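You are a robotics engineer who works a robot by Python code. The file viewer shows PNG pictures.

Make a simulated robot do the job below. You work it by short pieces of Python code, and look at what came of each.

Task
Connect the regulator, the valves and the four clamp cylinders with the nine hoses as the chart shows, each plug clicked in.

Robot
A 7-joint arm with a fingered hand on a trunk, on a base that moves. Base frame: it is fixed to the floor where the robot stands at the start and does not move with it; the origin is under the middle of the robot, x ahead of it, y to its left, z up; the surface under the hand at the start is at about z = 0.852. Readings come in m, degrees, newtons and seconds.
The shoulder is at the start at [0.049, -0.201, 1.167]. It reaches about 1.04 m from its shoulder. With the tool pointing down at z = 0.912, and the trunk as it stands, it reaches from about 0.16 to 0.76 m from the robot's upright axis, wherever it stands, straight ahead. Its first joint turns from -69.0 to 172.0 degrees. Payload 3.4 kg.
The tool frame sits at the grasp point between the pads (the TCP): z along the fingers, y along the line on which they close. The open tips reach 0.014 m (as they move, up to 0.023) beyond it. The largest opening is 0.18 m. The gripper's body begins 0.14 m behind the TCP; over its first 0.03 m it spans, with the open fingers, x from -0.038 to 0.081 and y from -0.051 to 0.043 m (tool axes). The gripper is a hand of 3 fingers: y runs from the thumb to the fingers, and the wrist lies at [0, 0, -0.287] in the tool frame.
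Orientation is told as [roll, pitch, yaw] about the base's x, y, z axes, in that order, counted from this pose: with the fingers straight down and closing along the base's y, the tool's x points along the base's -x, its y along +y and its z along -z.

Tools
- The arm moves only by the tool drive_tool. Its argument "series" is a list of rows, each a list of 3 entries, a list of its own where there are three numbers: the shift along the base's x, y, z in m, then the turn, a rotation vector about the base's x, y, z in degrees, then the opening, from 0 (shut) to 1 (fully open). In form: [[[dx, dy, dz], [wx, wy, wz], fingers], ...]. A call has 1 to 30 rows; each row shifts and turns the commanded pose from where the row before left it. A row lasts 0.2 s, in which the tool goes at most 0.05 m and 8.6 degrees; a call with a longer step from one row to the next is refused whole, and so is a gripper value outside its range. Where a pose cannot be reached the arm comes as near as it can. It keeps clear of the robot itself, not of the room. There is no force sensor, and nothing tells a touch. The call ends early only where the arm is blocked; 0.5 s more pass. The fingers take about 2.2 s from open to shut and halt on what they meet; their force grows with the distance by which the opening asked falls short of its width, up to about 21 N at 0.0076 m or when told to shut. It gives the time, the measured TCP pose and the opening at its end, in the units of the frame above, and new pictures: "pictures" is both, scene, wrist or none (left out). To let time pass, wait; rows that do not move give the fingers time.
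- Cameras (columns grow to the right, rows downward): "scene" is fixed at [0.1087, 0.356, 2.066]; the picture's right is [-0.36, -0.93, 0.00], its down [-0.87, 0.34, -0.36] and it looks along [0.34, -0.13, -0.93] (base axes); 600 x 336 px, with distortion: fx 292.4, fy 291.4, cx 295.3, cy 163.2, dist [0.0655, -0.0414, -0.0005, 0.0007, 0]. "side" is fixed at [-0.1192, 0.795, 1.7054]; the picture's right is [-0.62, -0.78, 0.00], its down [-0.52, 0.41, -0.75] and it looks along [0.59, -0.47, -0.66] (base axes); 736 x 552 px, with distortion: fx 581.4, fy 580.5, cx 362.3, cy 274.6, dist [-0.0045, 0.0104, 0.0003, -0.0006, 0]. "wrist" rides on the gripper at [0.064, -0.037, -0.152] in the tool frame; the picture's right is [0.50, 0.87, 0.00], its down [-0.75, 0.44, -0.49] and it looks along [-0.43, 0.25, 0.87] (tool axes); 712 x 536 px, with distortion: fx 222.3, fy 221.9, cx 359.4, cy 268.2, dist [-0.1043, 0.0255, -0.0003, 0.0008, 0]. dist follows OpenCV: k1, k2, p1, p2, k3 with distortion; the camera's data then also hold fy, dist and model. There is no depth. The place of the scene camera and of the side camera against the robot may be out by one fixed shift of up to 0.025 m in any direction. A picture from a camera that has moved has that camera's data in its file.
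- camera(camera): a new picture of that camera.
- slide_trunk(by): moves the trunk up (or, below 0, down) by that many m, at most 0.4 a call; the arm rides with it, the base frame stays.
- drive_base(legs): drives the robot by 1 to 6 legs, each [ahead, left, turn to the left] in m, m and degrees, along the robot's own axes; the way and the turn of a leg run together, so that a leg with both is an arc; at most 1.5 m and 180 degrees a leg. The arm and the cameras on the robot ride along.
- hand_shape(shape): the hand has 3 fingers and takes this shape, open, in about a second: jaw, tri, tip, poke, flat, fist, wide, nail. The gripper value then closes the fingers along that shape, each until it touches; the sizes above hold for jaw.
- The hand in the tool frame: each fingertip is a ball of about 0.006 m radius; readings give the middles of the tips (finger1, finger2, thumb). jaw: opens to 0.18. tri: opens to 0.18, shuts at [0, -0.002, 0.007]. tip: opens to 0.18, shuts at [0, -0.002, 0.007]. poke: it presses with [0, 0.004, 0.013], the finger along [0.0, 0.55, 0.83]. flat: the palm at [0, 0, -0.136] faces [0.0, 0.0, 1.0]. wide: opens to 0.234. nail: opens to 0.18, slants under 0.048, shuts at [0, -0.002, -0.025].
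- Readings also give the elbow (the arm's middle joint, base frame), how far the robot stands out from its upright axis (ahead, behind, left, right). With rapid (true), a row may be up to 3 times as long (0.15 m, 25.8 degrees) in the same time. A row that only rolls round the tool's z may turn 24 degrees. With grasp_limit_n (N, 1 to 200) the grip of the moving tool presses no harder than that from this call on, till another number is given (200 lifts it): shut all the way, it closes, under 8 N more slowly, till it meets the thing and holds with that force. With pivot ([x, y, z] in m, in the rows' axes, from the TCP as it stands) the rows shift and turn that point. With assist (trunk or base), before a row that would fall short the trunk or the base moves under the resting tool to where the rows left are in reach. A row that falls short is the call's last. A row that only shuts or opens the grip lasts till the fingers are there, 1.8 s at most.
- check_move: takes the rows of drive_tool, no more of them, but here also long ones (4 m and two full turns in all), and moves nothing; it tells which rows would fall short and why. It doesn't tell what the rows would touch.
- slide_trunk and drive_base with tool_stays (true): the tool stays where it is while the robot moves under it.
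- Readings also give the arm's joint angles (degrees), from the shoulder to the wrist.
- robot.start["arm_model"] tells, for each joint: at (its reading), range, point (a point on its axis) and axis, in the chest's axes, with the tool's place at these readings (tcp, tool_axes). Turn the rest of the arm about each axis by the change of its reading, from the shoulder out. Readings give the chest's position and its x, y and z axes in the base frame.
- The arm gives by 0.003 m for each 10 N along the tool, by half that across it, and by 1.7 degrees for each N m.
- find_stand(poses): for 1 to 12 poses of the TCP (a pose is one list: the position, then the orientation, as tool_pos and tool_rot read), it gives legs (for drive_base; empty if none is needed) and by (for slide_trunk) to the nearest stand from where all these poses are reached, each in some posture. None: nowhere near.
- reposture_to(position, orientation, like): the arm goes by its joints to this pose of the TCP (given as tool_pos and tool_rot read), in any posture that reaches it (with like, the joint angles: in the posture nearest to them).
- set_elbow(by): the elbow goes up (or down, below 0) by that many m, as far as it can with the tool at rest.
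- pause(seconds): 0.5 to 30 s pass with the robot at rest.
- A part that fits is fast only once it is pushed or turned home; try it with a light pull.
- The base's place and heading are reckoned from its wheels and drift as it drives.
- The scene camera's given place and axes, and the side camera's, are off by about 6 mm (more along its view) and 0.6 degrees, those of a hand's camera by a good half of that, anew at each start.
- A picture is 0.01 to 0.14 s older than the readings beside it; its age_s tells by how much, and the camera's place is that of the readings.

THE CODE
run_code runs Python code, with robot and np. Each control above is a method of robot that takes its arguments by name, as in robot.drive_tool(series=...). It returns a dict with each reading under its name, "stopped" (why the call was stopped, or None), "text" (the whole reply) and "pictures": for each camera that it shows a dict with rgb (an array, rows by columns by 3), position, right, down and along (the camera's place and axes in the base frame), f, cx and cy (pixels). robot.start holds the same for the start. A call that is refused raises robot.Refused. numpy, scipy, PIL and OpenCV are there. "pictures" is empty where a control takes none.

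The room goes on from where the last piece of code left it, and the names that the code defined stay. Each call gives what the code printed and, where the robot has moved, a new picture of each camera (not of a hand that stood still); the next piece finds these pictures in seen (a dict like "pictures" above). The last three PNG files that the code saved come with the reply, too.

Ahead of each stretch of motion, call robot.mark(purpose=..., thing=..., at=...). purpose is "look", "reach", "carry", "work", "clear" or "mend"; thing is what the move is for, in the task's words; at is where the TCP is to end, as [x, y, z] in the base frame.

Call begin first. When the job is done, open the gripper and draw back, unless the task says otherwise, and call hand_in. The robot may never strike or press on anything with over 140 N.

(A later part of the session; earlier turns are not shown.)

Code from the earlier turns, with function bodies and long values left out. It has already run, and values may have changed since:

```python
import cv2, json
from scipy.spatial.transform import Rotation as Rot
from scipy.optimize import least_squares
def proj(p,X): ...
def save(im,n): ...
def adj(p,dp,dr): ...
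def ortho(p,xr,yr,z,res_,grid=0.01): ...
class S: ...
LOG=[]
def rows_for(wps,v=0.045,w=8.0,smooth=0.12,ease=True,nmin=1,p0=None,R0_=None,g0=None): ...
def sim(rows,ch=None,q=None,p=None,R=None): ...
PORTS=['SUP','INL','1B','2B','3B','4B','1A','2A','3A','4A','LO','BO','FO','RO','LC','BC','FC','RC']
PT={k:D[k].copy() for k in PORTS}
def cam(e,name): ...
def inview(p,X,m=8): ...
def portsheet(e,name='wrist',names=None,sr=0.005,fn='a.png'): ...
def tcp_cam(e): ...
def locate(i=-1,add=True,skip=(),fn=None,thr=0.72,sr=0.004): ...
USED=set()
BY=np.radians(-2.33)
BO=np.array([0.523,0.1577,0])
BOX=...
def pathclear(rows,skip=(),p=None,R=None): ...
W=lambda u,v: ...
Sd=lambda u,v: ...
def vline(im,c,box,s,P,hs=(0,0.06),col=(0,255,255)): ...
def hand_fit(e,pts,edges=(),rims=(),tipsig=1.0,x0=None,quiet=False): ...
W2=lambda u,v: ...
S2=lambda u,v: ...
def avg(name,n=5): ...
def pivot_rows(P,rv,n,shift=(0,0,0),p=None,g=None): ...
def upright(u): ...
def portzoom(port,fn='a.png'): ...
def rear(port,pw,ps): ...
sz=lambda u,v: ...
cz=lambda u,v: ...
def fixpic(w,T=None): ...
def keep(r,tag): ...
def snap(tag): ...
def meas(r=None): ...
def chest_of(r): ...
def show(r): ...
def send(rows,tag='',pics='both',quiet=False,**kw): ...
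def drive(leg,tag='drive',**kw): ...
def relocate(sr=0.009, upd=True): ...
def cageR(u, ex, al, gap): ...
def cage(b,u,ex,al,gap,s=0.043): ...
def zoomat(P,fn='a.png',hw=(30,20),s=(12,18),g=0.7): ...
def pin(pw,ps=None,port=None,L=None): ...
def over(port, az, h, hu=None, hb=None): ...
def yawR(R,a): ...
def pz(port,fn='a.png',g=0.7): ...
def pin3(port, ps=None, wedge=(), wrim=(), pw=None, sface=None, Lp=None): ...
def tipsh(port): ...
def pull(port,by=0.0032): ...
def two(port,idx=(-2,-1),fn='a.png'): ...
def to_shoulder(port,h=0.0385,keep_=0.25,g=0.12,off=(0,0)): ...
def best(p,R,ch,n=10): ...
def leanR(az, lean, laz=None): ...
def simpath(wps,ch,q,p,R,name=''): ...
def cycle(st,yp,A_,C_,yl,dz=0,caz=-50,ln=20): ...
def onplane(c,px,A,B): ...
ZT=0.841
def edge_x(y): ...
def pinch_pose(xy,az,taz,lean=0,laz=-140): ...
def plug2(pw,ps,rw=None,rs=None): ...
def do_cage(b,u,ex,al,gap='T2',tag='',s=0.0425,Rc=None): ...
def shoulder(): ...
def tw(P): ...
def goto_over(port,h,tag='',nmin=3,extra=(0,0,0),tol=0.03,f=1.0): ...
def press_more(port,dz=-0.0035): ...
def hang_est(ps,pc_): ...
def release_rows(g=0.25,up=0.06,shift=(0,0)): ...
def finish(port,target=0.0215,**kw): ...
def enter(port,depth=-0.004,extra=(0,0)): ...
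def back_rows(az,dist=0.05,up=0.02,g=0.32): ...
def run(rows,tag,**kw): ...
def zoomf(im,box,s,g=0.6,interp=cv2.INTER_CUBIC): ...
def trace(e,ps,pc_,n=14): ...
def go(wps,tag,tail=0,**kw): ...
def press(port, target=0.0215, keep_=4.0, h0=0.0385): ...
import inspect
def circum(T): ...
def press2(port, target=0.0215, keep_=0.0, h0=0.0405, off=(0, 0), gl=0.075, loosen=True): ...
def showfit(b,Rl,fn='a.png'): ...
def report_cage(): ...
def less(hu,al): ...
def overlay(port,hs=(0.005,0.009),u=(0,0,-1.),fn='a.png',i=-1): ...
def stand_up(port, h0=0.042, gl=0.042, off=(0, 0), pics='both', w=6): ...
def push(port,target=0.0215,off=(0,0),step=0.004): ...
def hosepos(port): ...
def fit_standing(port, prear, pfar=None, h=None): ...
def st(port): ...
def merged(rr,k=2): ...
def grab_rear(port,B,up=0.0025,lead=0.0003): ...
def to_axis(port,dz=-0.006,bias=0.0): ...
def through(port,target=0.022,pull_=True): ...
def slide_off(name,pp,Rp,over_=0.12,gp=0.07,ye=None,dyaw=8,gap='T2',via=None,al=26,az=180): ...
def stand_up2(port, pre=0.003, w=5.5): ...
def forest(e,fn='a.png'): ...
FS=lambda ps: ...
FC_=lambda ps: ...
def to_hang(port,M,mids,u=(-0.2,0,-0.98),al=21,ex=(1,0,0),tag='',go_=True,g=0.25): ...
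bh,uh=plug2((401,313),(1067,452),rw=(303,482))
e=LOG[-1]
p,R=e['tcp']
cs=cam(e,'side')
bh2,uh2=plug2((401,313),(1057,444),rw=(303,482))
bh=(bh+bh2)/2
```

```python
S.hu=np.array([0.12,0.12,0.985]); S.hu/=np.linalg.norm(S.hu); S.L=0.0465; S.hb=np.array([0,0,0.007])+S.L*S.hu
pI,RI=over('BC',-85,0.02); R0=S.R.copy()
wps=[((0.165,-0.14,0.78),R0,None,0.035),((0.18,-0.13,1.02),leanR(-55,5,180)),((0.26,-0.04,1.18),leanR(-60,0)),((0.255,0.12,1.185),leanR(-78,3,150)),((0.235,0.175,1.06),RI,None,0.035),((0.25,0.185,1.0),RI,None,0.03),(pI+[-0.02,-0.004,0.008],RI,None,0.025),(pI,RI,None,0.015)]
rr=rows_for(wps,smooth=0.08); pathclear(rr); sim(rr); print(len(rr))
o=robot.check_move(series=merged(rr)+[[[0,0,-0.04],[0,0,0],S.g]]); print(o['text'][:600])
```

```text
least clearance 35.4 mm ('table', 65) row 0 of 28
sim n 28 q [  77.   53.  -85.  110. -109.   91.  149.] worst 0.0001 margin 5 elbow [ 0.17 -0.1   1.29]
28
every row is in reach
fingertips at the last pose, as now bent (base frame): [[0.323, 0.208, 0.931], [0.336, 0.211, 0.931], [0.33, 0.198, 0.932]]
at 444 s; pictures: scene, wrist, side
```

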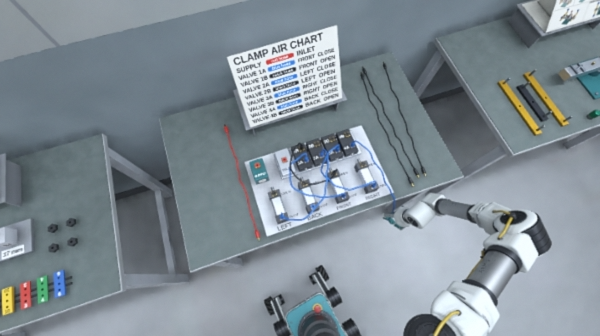

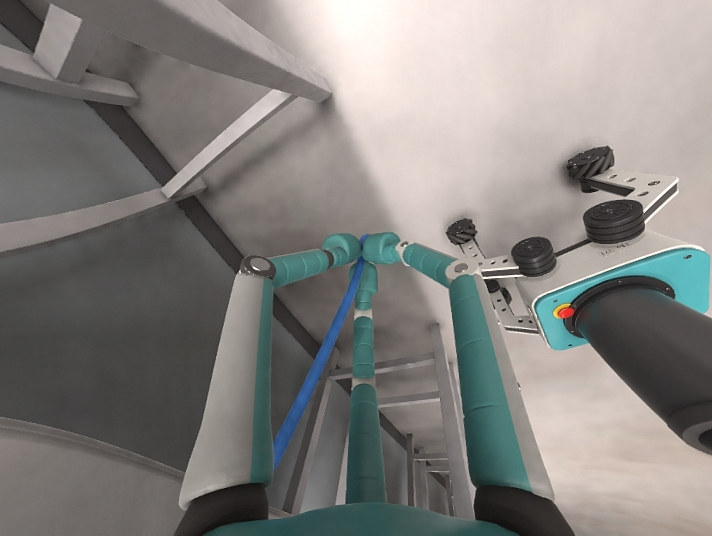

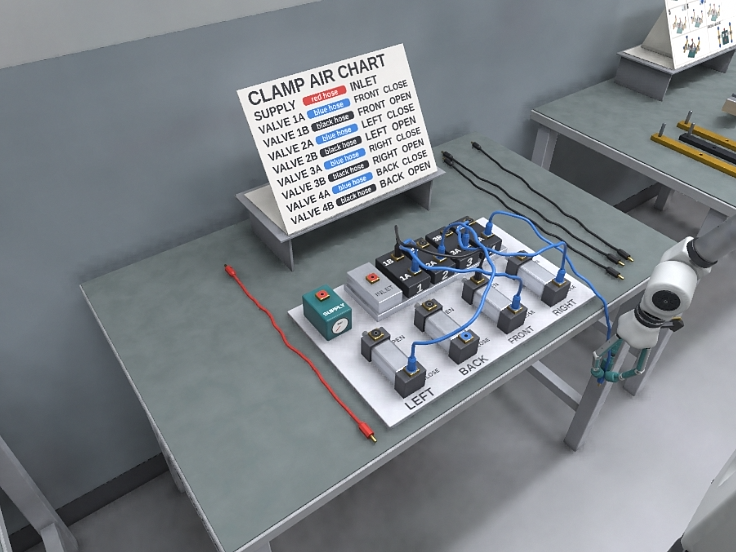

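```python
robot.mark(purpose='carry',thing='blue hose plug to BACK CLOSE',at=pI.tolist())
go(wps[:4],'over arches b4',smooth=0.08); report_cage()
```

```text
least clearance 35.4 mm ('table', 65) row 0 of 18
sim n 18 q [ 87.  70. -66. 118. -84. 110. 134.] worst 0.0 margin 5 elbow [ 0.09 -0.17  1.35]
t 448.4 stop None pos [0.2525 0.122  1.1842] err [-2.5  2.  -0.8] rot [-1.6 -8.5 30.4] w 0.0016 q [84, 69, -62, 119, -84, 111, 135] tips [[5.3, 3.8, 6.6], [-8.0, 5.5, 8.2], [1.0, -7.7, 7.8]]
  tips [[5.3, 3.8, 6.6], [-8.0, 5.5, 8.2], [1.0, -7.7, 7.8]] circ [-1.9 -0. ] 8.2
at 449 s; pictures: scene, wrist, side
```

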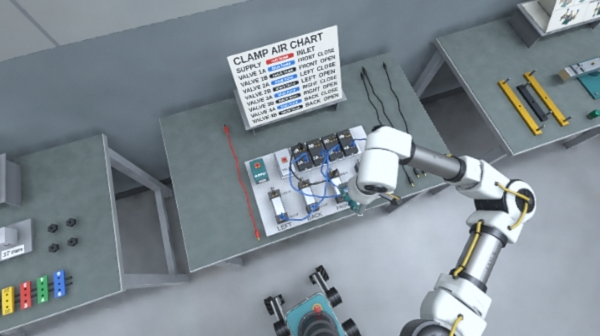

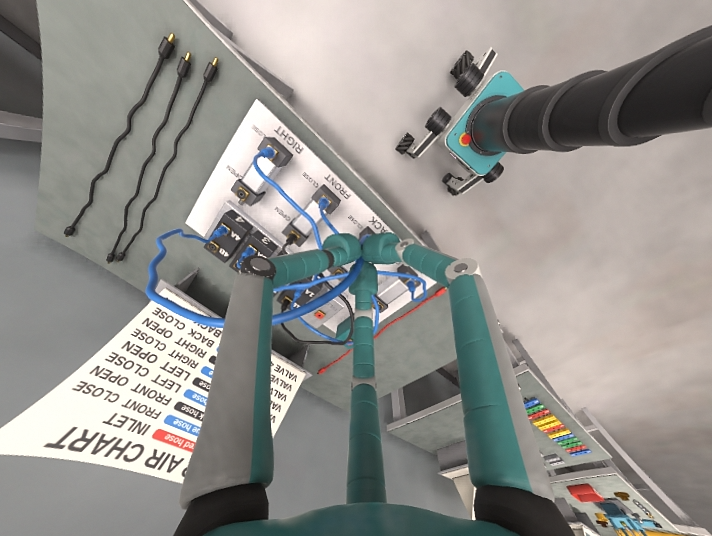

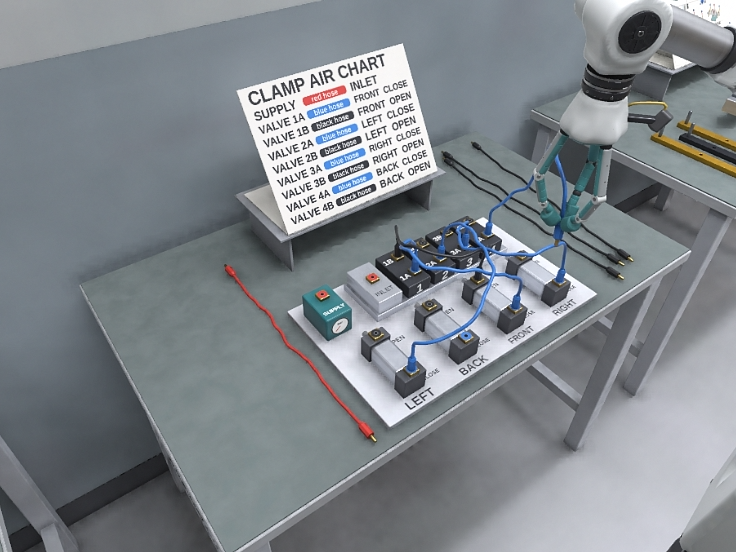

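```python
go(wps[4:],'above BC',tail=1,smooth=0.08); locate(skip=('BC',)); pz('BC'); print((np.array(S.r['fingertips'])*1e3).round(1).tolist())
```

```text
least clearance 58.0 mm ('pBC', 0) row 11 of 12
sim n 12 q [  77.   53.  -85.  110. -109.   90.  149.] worst 0.0 margin 7 elbow [ 0.17 -0.1   1.29]
t 452.1 stop None pos [0.3246 0.21   0.9796] err [-4.8  3.8 -0.1] rot [-5.3 -5.9 30.7] w 0.0016 q [71, 53, -77, 112, -111, 95, 149] tips [[5.3, 3.8, 6.6], [-8.0, 5.5, 8.2], [1.0, -7.7, 7.8]]
  located: too few ports
  predicted ball px [414 290]  predicted ball px [1074  482]
[[5.3, 3.8, 6.6], [-8.0, 5.5, 8.2], [1.0, -7.7, 7.8]]
at 452 s; pictures: scene, wrist, side, a.png
```

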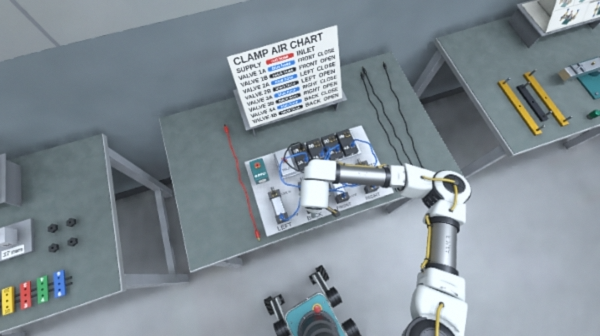

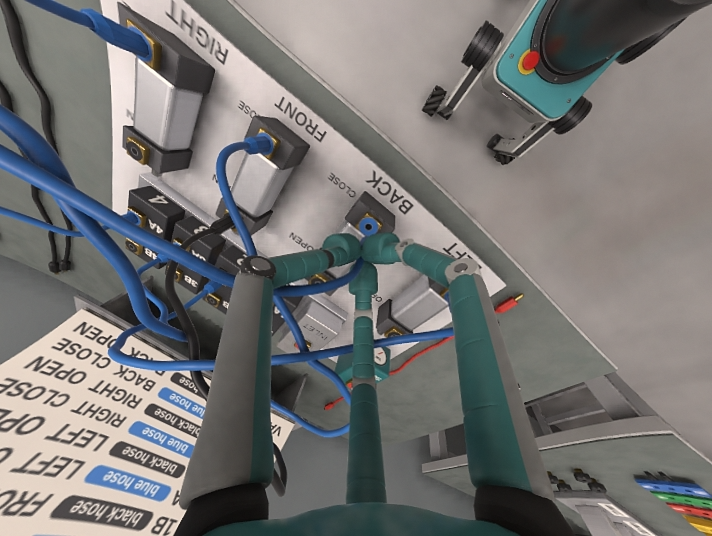

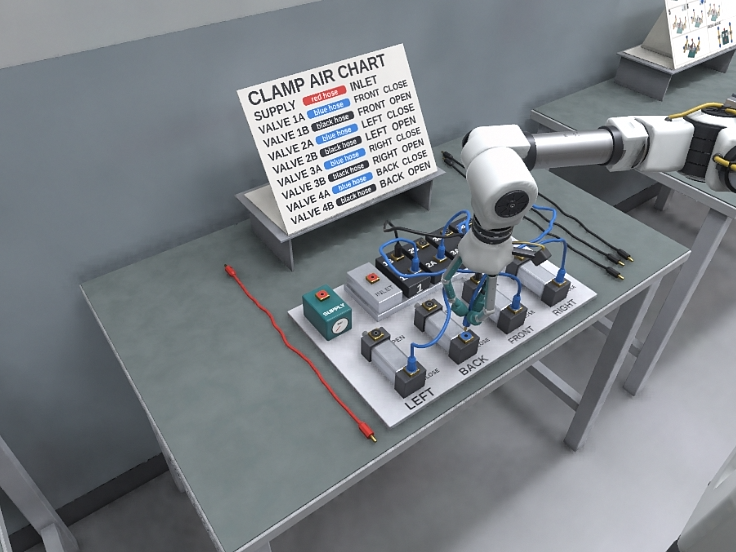

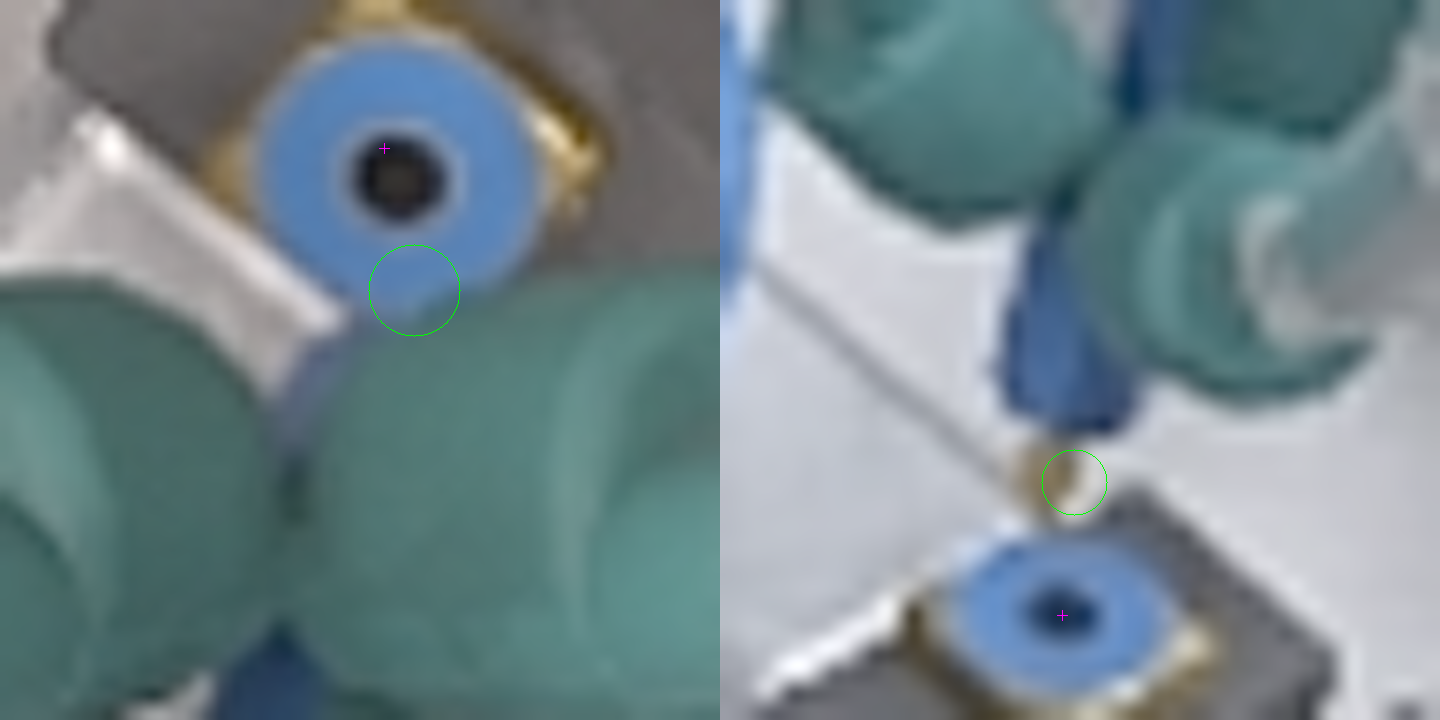

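```python
for k,v in BOX.items(): print(k,np.round(v[0],3),np.round(v[1],3))
print(BO,BY,ZT)
locate(); e=LOG[-1]
idx=[i for i,x in enumerate(LOG) if x['tag']=='just above FC'][0]
ims=[]
for z in (0.847,0.853):
    ims.append(np.hstack([ortho(x['cam'],(0.25,0.40),(0.0,0.30),z,0.0004,grid=0.02) for x in (LOG[idx],e)]))
save(np.vstack(ims),'a.png')
```

```text
table [ 0.088 -0.025  0.816] [0.353 0.595 0.025]
board [-0.069 -0.03   0.845] [0.169 0.279 0.006]
inlet [0.026 0.085 0.877] [0.055 0.03  0.027]
supply [0.023 0.201 0.881] [0.043 0.031 0.031]
shelf [ 0.3   -0.027  0.949] [0.105 0.23  0.006]
legL [0.302 0.17  0.895] [0.088 0.005 0.055]
legR [ 0.302 -0.223  0.895] [0.088 0.005 0.055]
wall [0.55 0.   1.  ] [0.05 1.5  1.  ]
valve1 [0.025 0.012 0.877] [0.055 0.03  0.027]
valve2 [ 0.025 -0.058  0.877] [0.055 0.03  0.027]
valve3 [ 0.025 -0.128  0.877] [0.055 0.03  0.027]
valve4 [ 0.025 -0.198  0.877] [0.055 0.03  0.027]
cylL [-0.144  0.17   0.875] [0.065 0.024 0.025]
cylB [-0.143  0.04   0.875] [0.065 0.024 0.025]
cylF [-0.143 -0.09   0.875] [0.065 0.024 0.025]
cylR [-0.143 -0.22   0.875] [0.065 0.024 0.025]
pSUP [0.042 0.2   0.904] [0.01  0.01  0.014]
pINL [0.032 0.085 0.9  ] [0.01 0.01 0.01]
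p1B [0.057 0.    0.9  ] [0.01 0.01 0.01]
p2B [ 0.057 -0.07   0.9  ] [0.01 0.01 0.01]
p3B [ 0.057 -0.14   0.9  ] [0.01 0.01 0.01]
p4B [ 0.057 -0.21   0.9  ] [0.01 0.01 0.01]
p1A [ 0.  -0.   0.9] [0.01 0.01 0.01]
p2A [ 0.   -0.07  0.9 ] [0.01 0.01 0.01]
p3A [ 0.   -0.14  0.9 ] [0.01 0.01 0.01]
p4A [ 0.   -0.21  0.9 ] [0.01 0.01 0.01]
pLO [-0.092  0.17   0.898] [0.01  0.01  0.008]
pBO [-0.092  0.04   0.898] [0.01  0.01  0.008]
pFO [-0.092 -0.09   0.898] [0.01  0.01  0.008]
pRO [-0.092 -0.22   0.898] [0.01  0.01  0.008]
pLC [-0.195  0.17   0.898] [0.01  0.01  0.008]
pBC [-0.195  0.04   0.898] [0.01  0.01  0.008]
pFC [-0.194 -0.09   0.898] [0.01  0.01  0.008]
pRC [-0.194 -0.22   0.898] [0.01  0.01  0.008]
[0.523  0.1577 0.    ] -0.04066617157146788 0.841
  located with ['RO', 'BC'] res 0.12 tcp-S.p [-2.3  2.7  0.4] rot [0.24 0.25 0.25]
at 452 s; pictures: a.png
```

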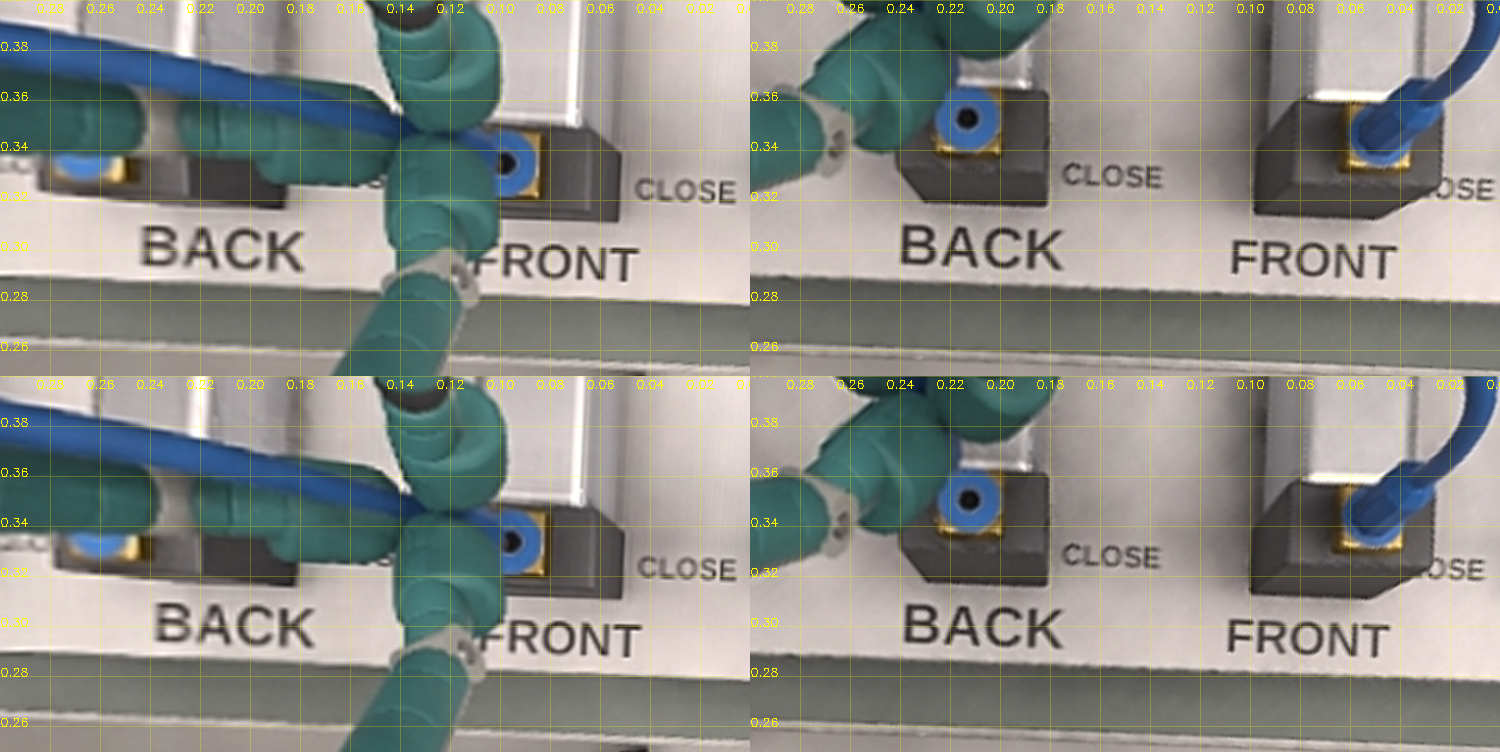

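```python
LBL=[]
for k in ('LC','BC','FC','RC'):
    LBL+=[(k+'n1',np.r_[PT[k][:2]+[-0.030,0.017],0.852],(0.012,0.018)),(k+'n2',np.r_[PT[k][:2]+[-0.031,-0.016],0.852],(0.012,0.018)),(k+'c',np.r_[PT[k][:2]+[-0.001,-0.05],0.852],(0.008,0.02))]
for k in ('LO','BO','FO','RO'): LBL+=[(k+'o',np.r_[PT[k][:2]+[-0.001,-0.048],0.852],(0.008,0.019))]
for k in ('1A','2A','3A','4A','1B','2B','3B','4B'): LBL+=[(k+'l',np.r_[PT[k][:2]+[0.0,0.0205],0.904],(0.009,0.009))]
LBL+=[('inl',np.r_[PT['INL'][:2]+[-0.045,0.0],0.904],(0.009,0.02))]
RES=0.0004
def lpatch(c,X,h,m=0):
    return ortho(c,(X[0]-h[0]-m,X[0]+h[0]+m-1e-9),(X[1]-h[1]-m,X[1]+h[1]+m-1e-9),X[2],RES,grid=0)
def plain(im):
    f=im.astype(float); s=(f[...,1]+f[...,2])/2-f[...,0]; return (s>14).mean()<0.01 and cv2.cvtColor(im,cv2.COLOR_RGB2GRAY).std()>14
REF={}
def setref(i=-1):
    c=LOG[i]['cam']; REF.clear()
    for n,X,h in LBL:
        d=X-c['position']
        if inview(c,X,30) and np.linalg.norm(d)<0.36 and -d[2]/np.linalg.norm(d)>0.6:
            t=lpatch(c,X,h)
            if plain(t): REF[n]=(X,h,cv2.cvtColor(t,cv2.COLOR_RGB2GRAY).astype(np.float32))
    print('  label references',list(REF))
def labelobs(c,m=0.0048):
    out={}
    for n,(X,h,t) in REF.items():
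        if not inview(c,X,25): continue
        im=cv2.cvtColor(lpatch(c,X,h,m),cv2.COLOR_RGB2GRAY).astype(np.float32); r=cv2.matchTemplate(im,t,cv2.TM_CCOEFF_NORMED); i,j=np.unravel_index(r.argmax(),r.shape)
        if r[i,j]<0.86 or i in (0,r.shape[0]-1) or j in (0,r.shape[1]-1): continue
        sub=lambda a,b,c_:0.5*(a-c_)/(a-2*b+c_); di=i+sub(*r[i-1:i+2,j])-m/RES; dj=j+sub(*r[i,j-1:j+2])-m/RES
        out[n]=(proj(c,X-[di*RES,dj*RES,0])[0],X)
    return out
def locate(i=-1,add=False,skip=(),fn=None,thr=0.72,sr=0.004):
    i=i%len(LOG); e=LOG[i]; c=cam(e,'wrist')
    names=[k for k in PORTS if k not in skip and k not in USED and np.linalg.norm(PT[k]-c['position'])<0.42]
    o=portsheet(e,names=names,sr=sr,fn=fn) if names else {}
    o={k:(v[0],PT[k]) for k,v in o.items() if v[1]>thr and np.abs(v[2]).max()<sr*0.95 and inview(c,PT[k],22)}; o.update(labelobs(c))
    for rep in range(3):
        if len(o)<2: e['cam']=c; e['tcp']=tcp_cam(e); print('  located: TOO FEW marks',list(o)); return e['tcp']
        if rep==2: break
        ks=list(o); uv=np.array([o[k][0] for k in ks]); X=np.array([o[k][1] for k in ks])
        f=lambda x:np.r_[((proj(adj(c,x[:3],x[3:]),X)-uv)/0.3).ravel(),x[:3]/0.0012,x[3:]/0.002]
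        s_=least_squares(f,np.zeros(6),loss='cauchy',f_scale=2,x_scale=0.001); rs=np.abs(s_.fun[:-6].reshape(-1,2)).max(1)*0.3
        o={k:o[k] for k,v in zip(ks,rs) if v<1.0}
    x=s_.x; e['cam']=adj(c,x[:3],x[3:]); p,R=tcp_cam(e); dR=Rot.from_rotvec(x[3:]).as_matrix()
    e['tcp']=(c['position']+x[:3]+dR@(p-c['position']),dR@R)
    print('  located with',' '.join(o),'res',rs.max().round(2),'tcp-S.p',((e['tcp'][0]-S.p)*1e3).round(1),'rot',np.degrees(Rot.from_matrix(e['tcp'][1]@S.R.T).as_rotvec()).round(2))
    return e['tcp']
setref(); locate(skip=('BC',)); pz('BC')
```

```text
label references ['BCn1', 'BCn2', 'BCc', 'FCn1', 'FCn2', 'FCc', 'RCn1', 'inl']
  located with RO BCn1 BCn2 BCc FCn1 FCn2 FCc RCn1 inl res 0.11 tcp-S.p [-2.3  2.7  0.5] rot [0.24 0.25 0.25]
  predicted ball px [414 290]  predicted ball px [1088  493]
at 452 s; pictures: a.png
```

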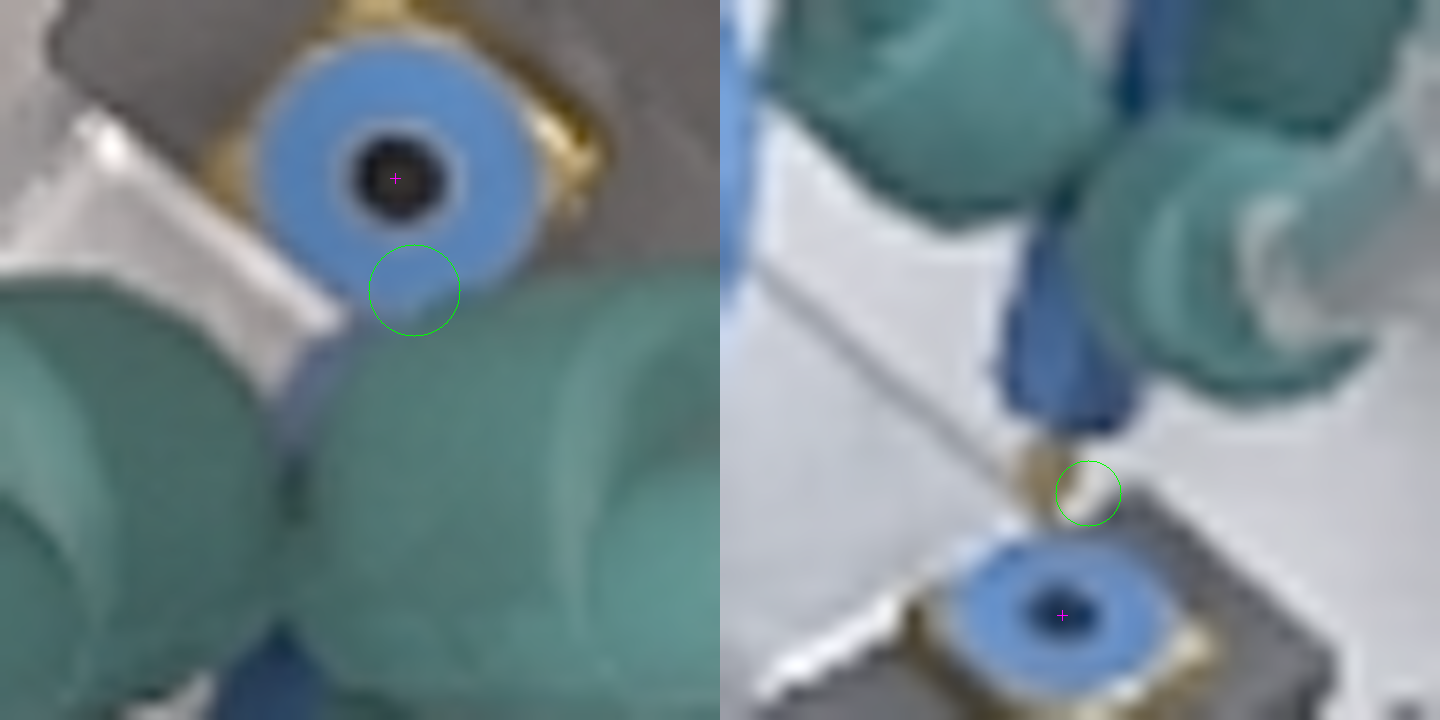

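```python
src=inspect.getsource(pin3).replace("c0=T.mean(0)*[0.5,0.5,0.5]+[0,0,0.0035]","c0=np.r_[circum(T)[0]*0.85,T[:,2].mean()*0.5+0.0035]")
PIN3SRC=src; exec(src)
pin3('BC',ps=(1045,484),sface=(1067,388),wrim=[(300,352),(335,332)],wedge=[(270,405)],Lp=0.047)
```

```text
hb [ 2.4  8.1 52.3] L 46.0 alpha 11.4 axis [ 0.018  0.063 -0.998] ball-port [ 0.3  5.8 21.1] sd [0.5  0.43 0.68] res [-0.2, 0.1, -0.9, -0.4, 0.1, 0.1, 0.2, 0.2, 0.2, -0.9]
at 452 s; pictures: none, as the robot has not moved
```

```python
goto_over('BC',0.0055,f=0.8)
```

```text
t 453.2 stop None pos [0.3267 0.2046 0.9639] err [-0.7 -1.2 -0.8] rot [-5.1 -4.6 30.8] w 0.0016 q [71, 51, -78, 110, -113, 96, 148] tips [[5.3, 3.8, 6.6], [-8.0, 5.5, 8.2], [1.0, -7.7, 7.8]]
  located with LO RO BCn1 BCn2 BCc FCn1 FCn2 FCc RCn1 res 0.26 tcp-S.p [ 0.7 -2.9 -1.7] rot [-0.07 -0.01 -0.02]
  ball-port [ 0.7 -2.9  3.8] axis [ 0.004  0.011 -1.   ]
  predicted ball px [422 306]  predicted ball px [1065  488]
at 453 s; pictures: scene, wrist, side, a.png
```

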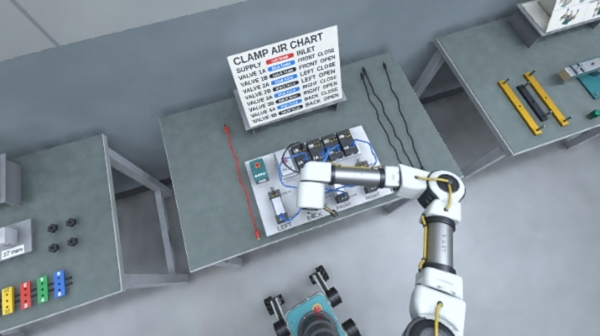

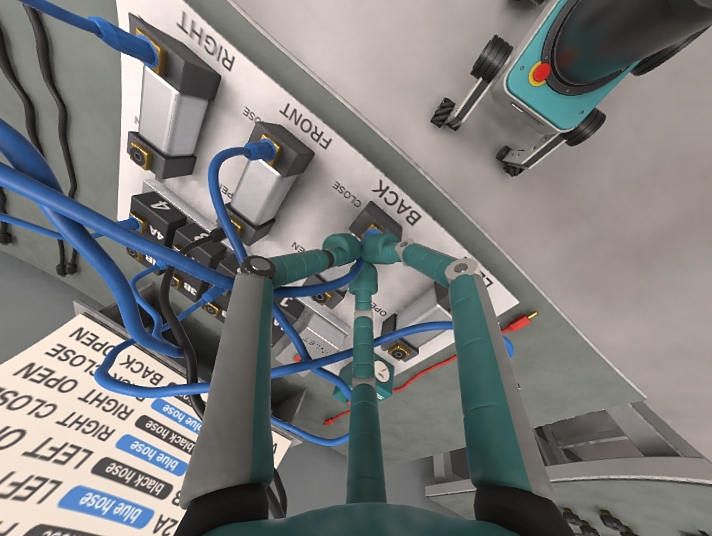

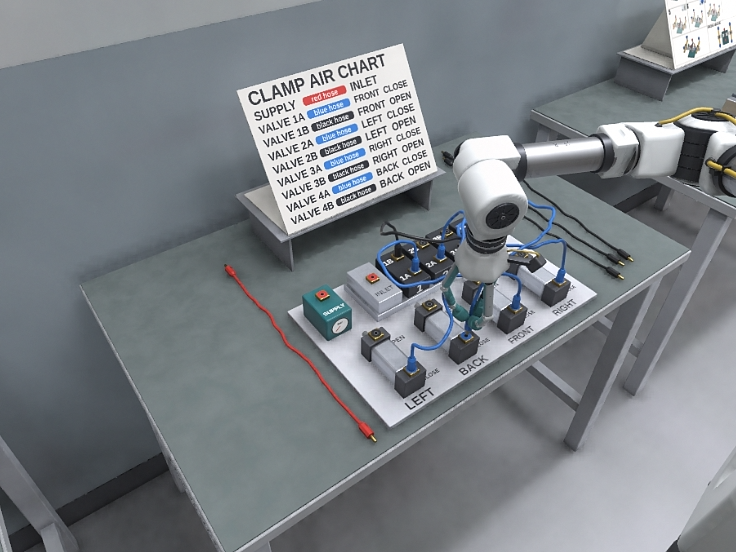

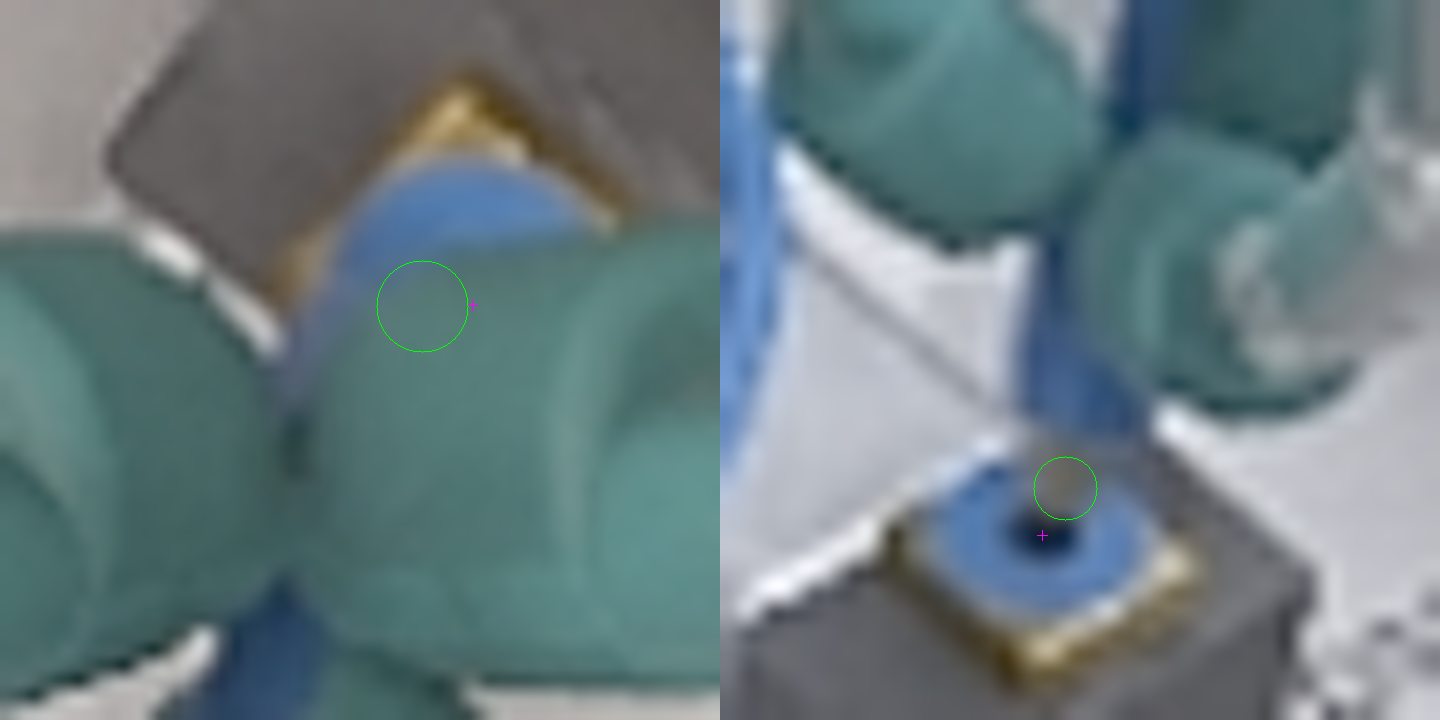

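```python
def centre(port,gain=0.8,h=None):
    p,R=LOG[-1]['tcp']; d=PT[port]-(p+R@S.hb); dz=0 if h is None else d[2]+h
    send([[[d[0]*gain,d[1]*gain,dz],[0,0,0],S.g]],'centre '+port,quiet=True); locate(skip=(port,)); p,R=LOG[-1]['tcp']; r_=p+R@S.hb-PT[port]; print('  ball-port',(r_*1e3).round(1)); return r_
robot.mark(purpose='work',thing='press blue plug into BACK CLOSE',at=(PT['BC']+[0,0,0.038]).tolist())
r_=centre('BC',h=0.004)
if np.linalg.norm(r_[:2])<0.0016:
    give=enter('BC',depth=-0.007); print(hosepos('BC')*1e3); overlay('BC')
else: pz('BC')
```

```text
located with LO RO BCn1 BCn2 BCc FCn1 FCn2 FCc RCn1 res 0.25 tcp-S.p [ 1.4 -2.8 -2.2] rot [-0.12  0.04  0.01]
  ball-port [ 0.8 -0.5  3.5]
  located with 2B LO RO BCn1 BCn2 BCc FCn1 FCn2 FCc RCn1 res 0.29 tcp-S.p [-0.4  0.3  2.9] rot [-0.06 -0.14 -0.03]
  entered: ball-port [-0.3  0.2 -4. ] give 2.9
  predicted ball px [422 306]  predicted ball px [1077  487]
[-0.3264 -0.2533 41.6736]
at 455 s; pictures: scene, wrist, side, b.png, a.png
```

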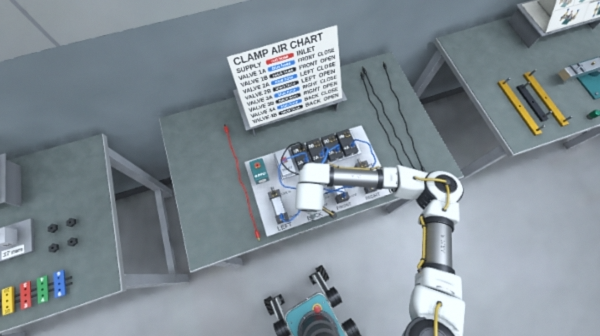

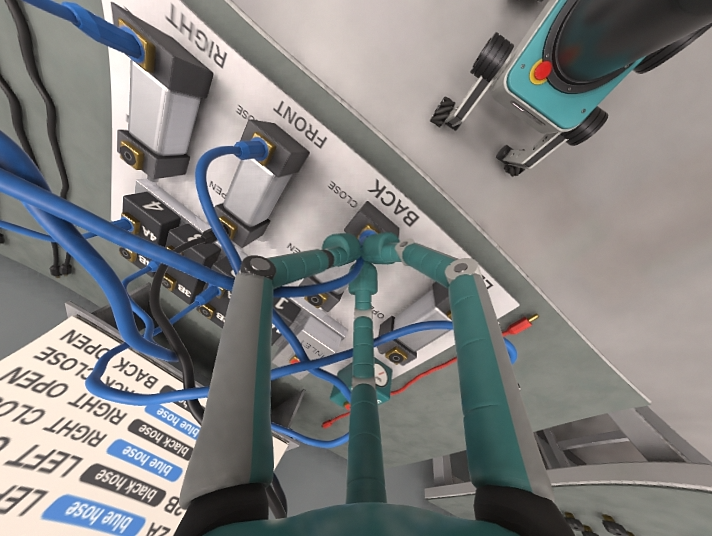

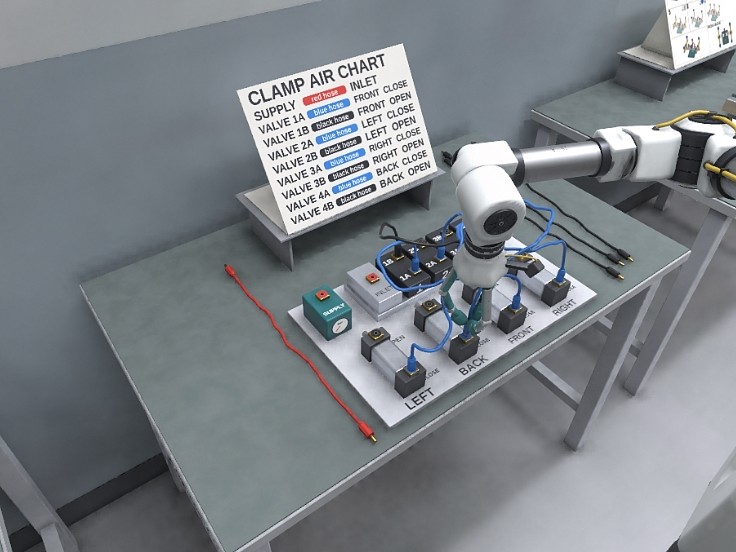

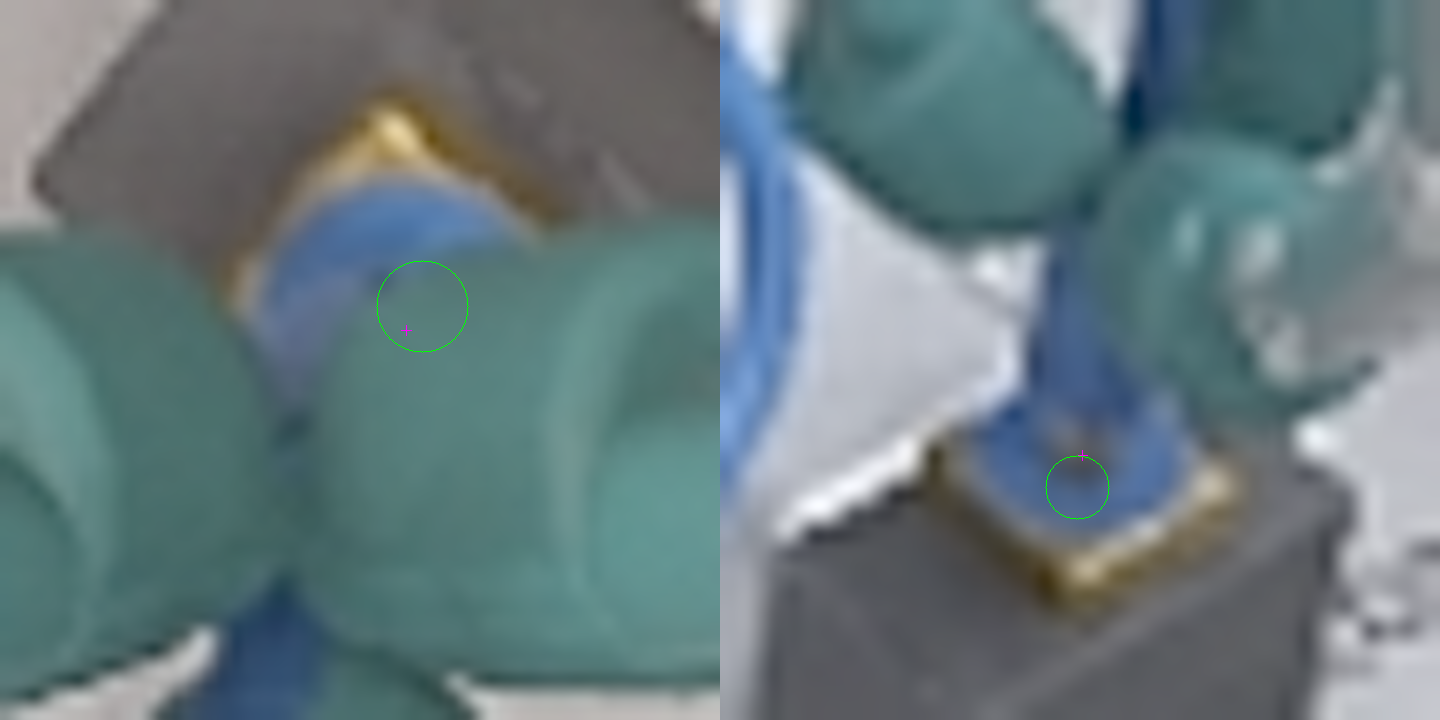

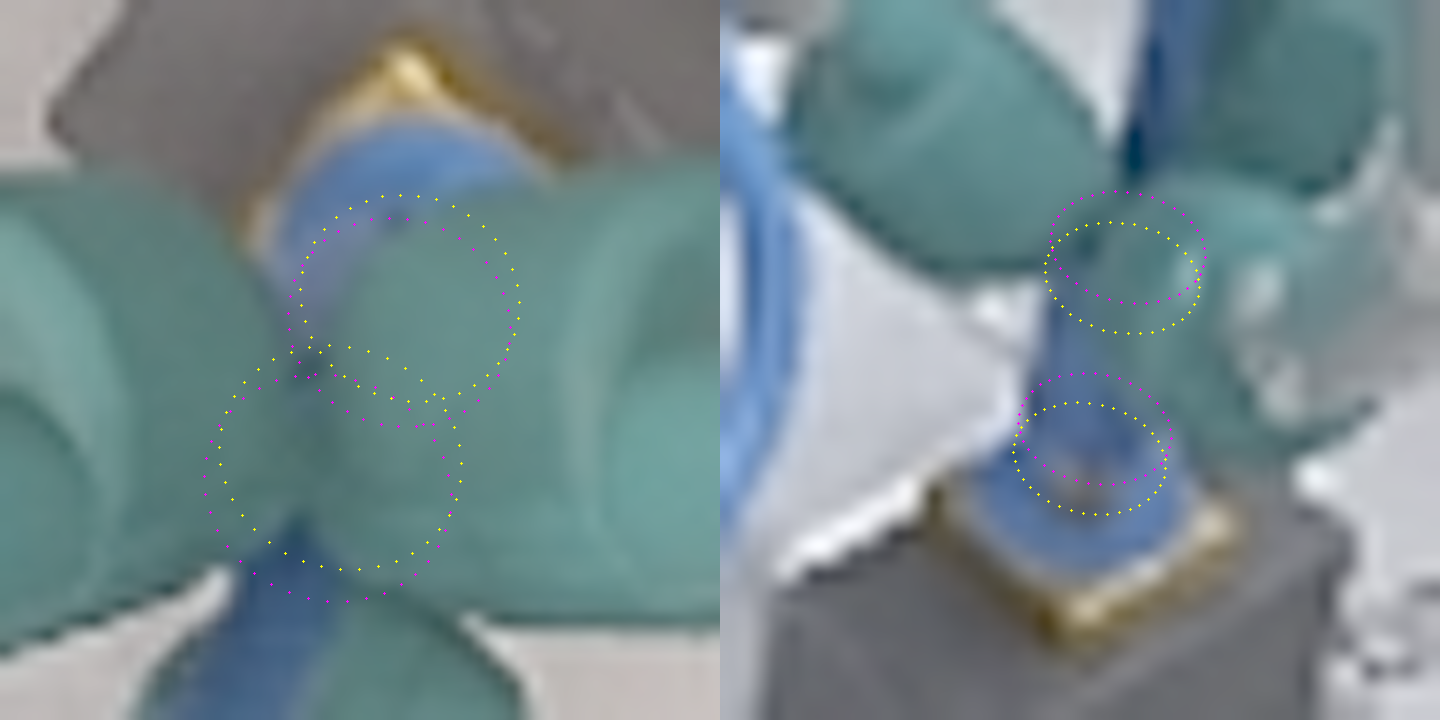

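```python
def cage_ok(lim=0.0042):
    cc,rr_=circum(S.r['fingertips']); return np.linalg.norm(cc)<lim and 0.0070<rr_<0.0100
def seat(port,target=0.022):
    stand_up2(port)
    if not cage_ok(): print('CAGE OFF'); return
    to_axis(port,dz=-0.008)
    if not cage_ok(): print('CAGE OFF'); overlay(port); return
    through(port,target=target)
seat('BC')
```

```text
located with INL LO BO RO BCn1 BCn2 BCc FCn1 FCn2 res 0.18 tcp-S.p [-0.3 -0.7  1.6] rot [-0.3  -0.01 -0.02]
  hose [-0.1 -0.9 39.7] tips [-2.  -1.  40.3] give 1.6 [[5.3, 3.8, 6.6], [-8.0, 5.5, 8.2], [1.0, -7.7, 7.8]] circ [-1.9 -0. ] 8.2
  located with INL LO BO RO BCn1 BCn2 BCc FCn1 FCn2 res 0.19 tcp-S.p [-0.6  0.2  6.5] rot [-0.16 -0.1  -0.03]
  hose [-0.4  1.5 37. ] tips [-2.2  0.8 37.2] give 6.5 [[5.3, 3.8, 6.6], [-8.0, 5.5, 8.2], [-0.4, -7.2, 6.7]] circ [-1.9  0.5] 7.9
  located with INL LO BO RO BCn1 BCn2 BCc FCn1 FCn2 FCc res 0.5 tcp-S.p [-0.5  1.2  9.8] rot [-0.12 -0.15 -0.04]
  hose [-0.   1.3 31.6] tips [-1.8  0.6 31.8] give 9.8 [[5.3, 3.8, 6.6], [-8.0, 5.5, 8.2], [-0.4, -7.2, 6.7]] circ [-1.9  0.5] 7.9
  located with LO BO RO BCn1 BCn2 BCc FCn1 FCn2 res 0.15 tcp-S.p [ 0.5  0.3 -1.4] rot [-0.17  0.27  0.01]
  pulled: tips [-0.8 -0.3 35.9] give -1.4 mm
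[[5.3, 3.8, 6.6], [-6.8, 4.6, 7.5], [0.0, -7.6, 7.8]]
at 460 s; pictures: scene, wrist, side, b.png, a.png
```

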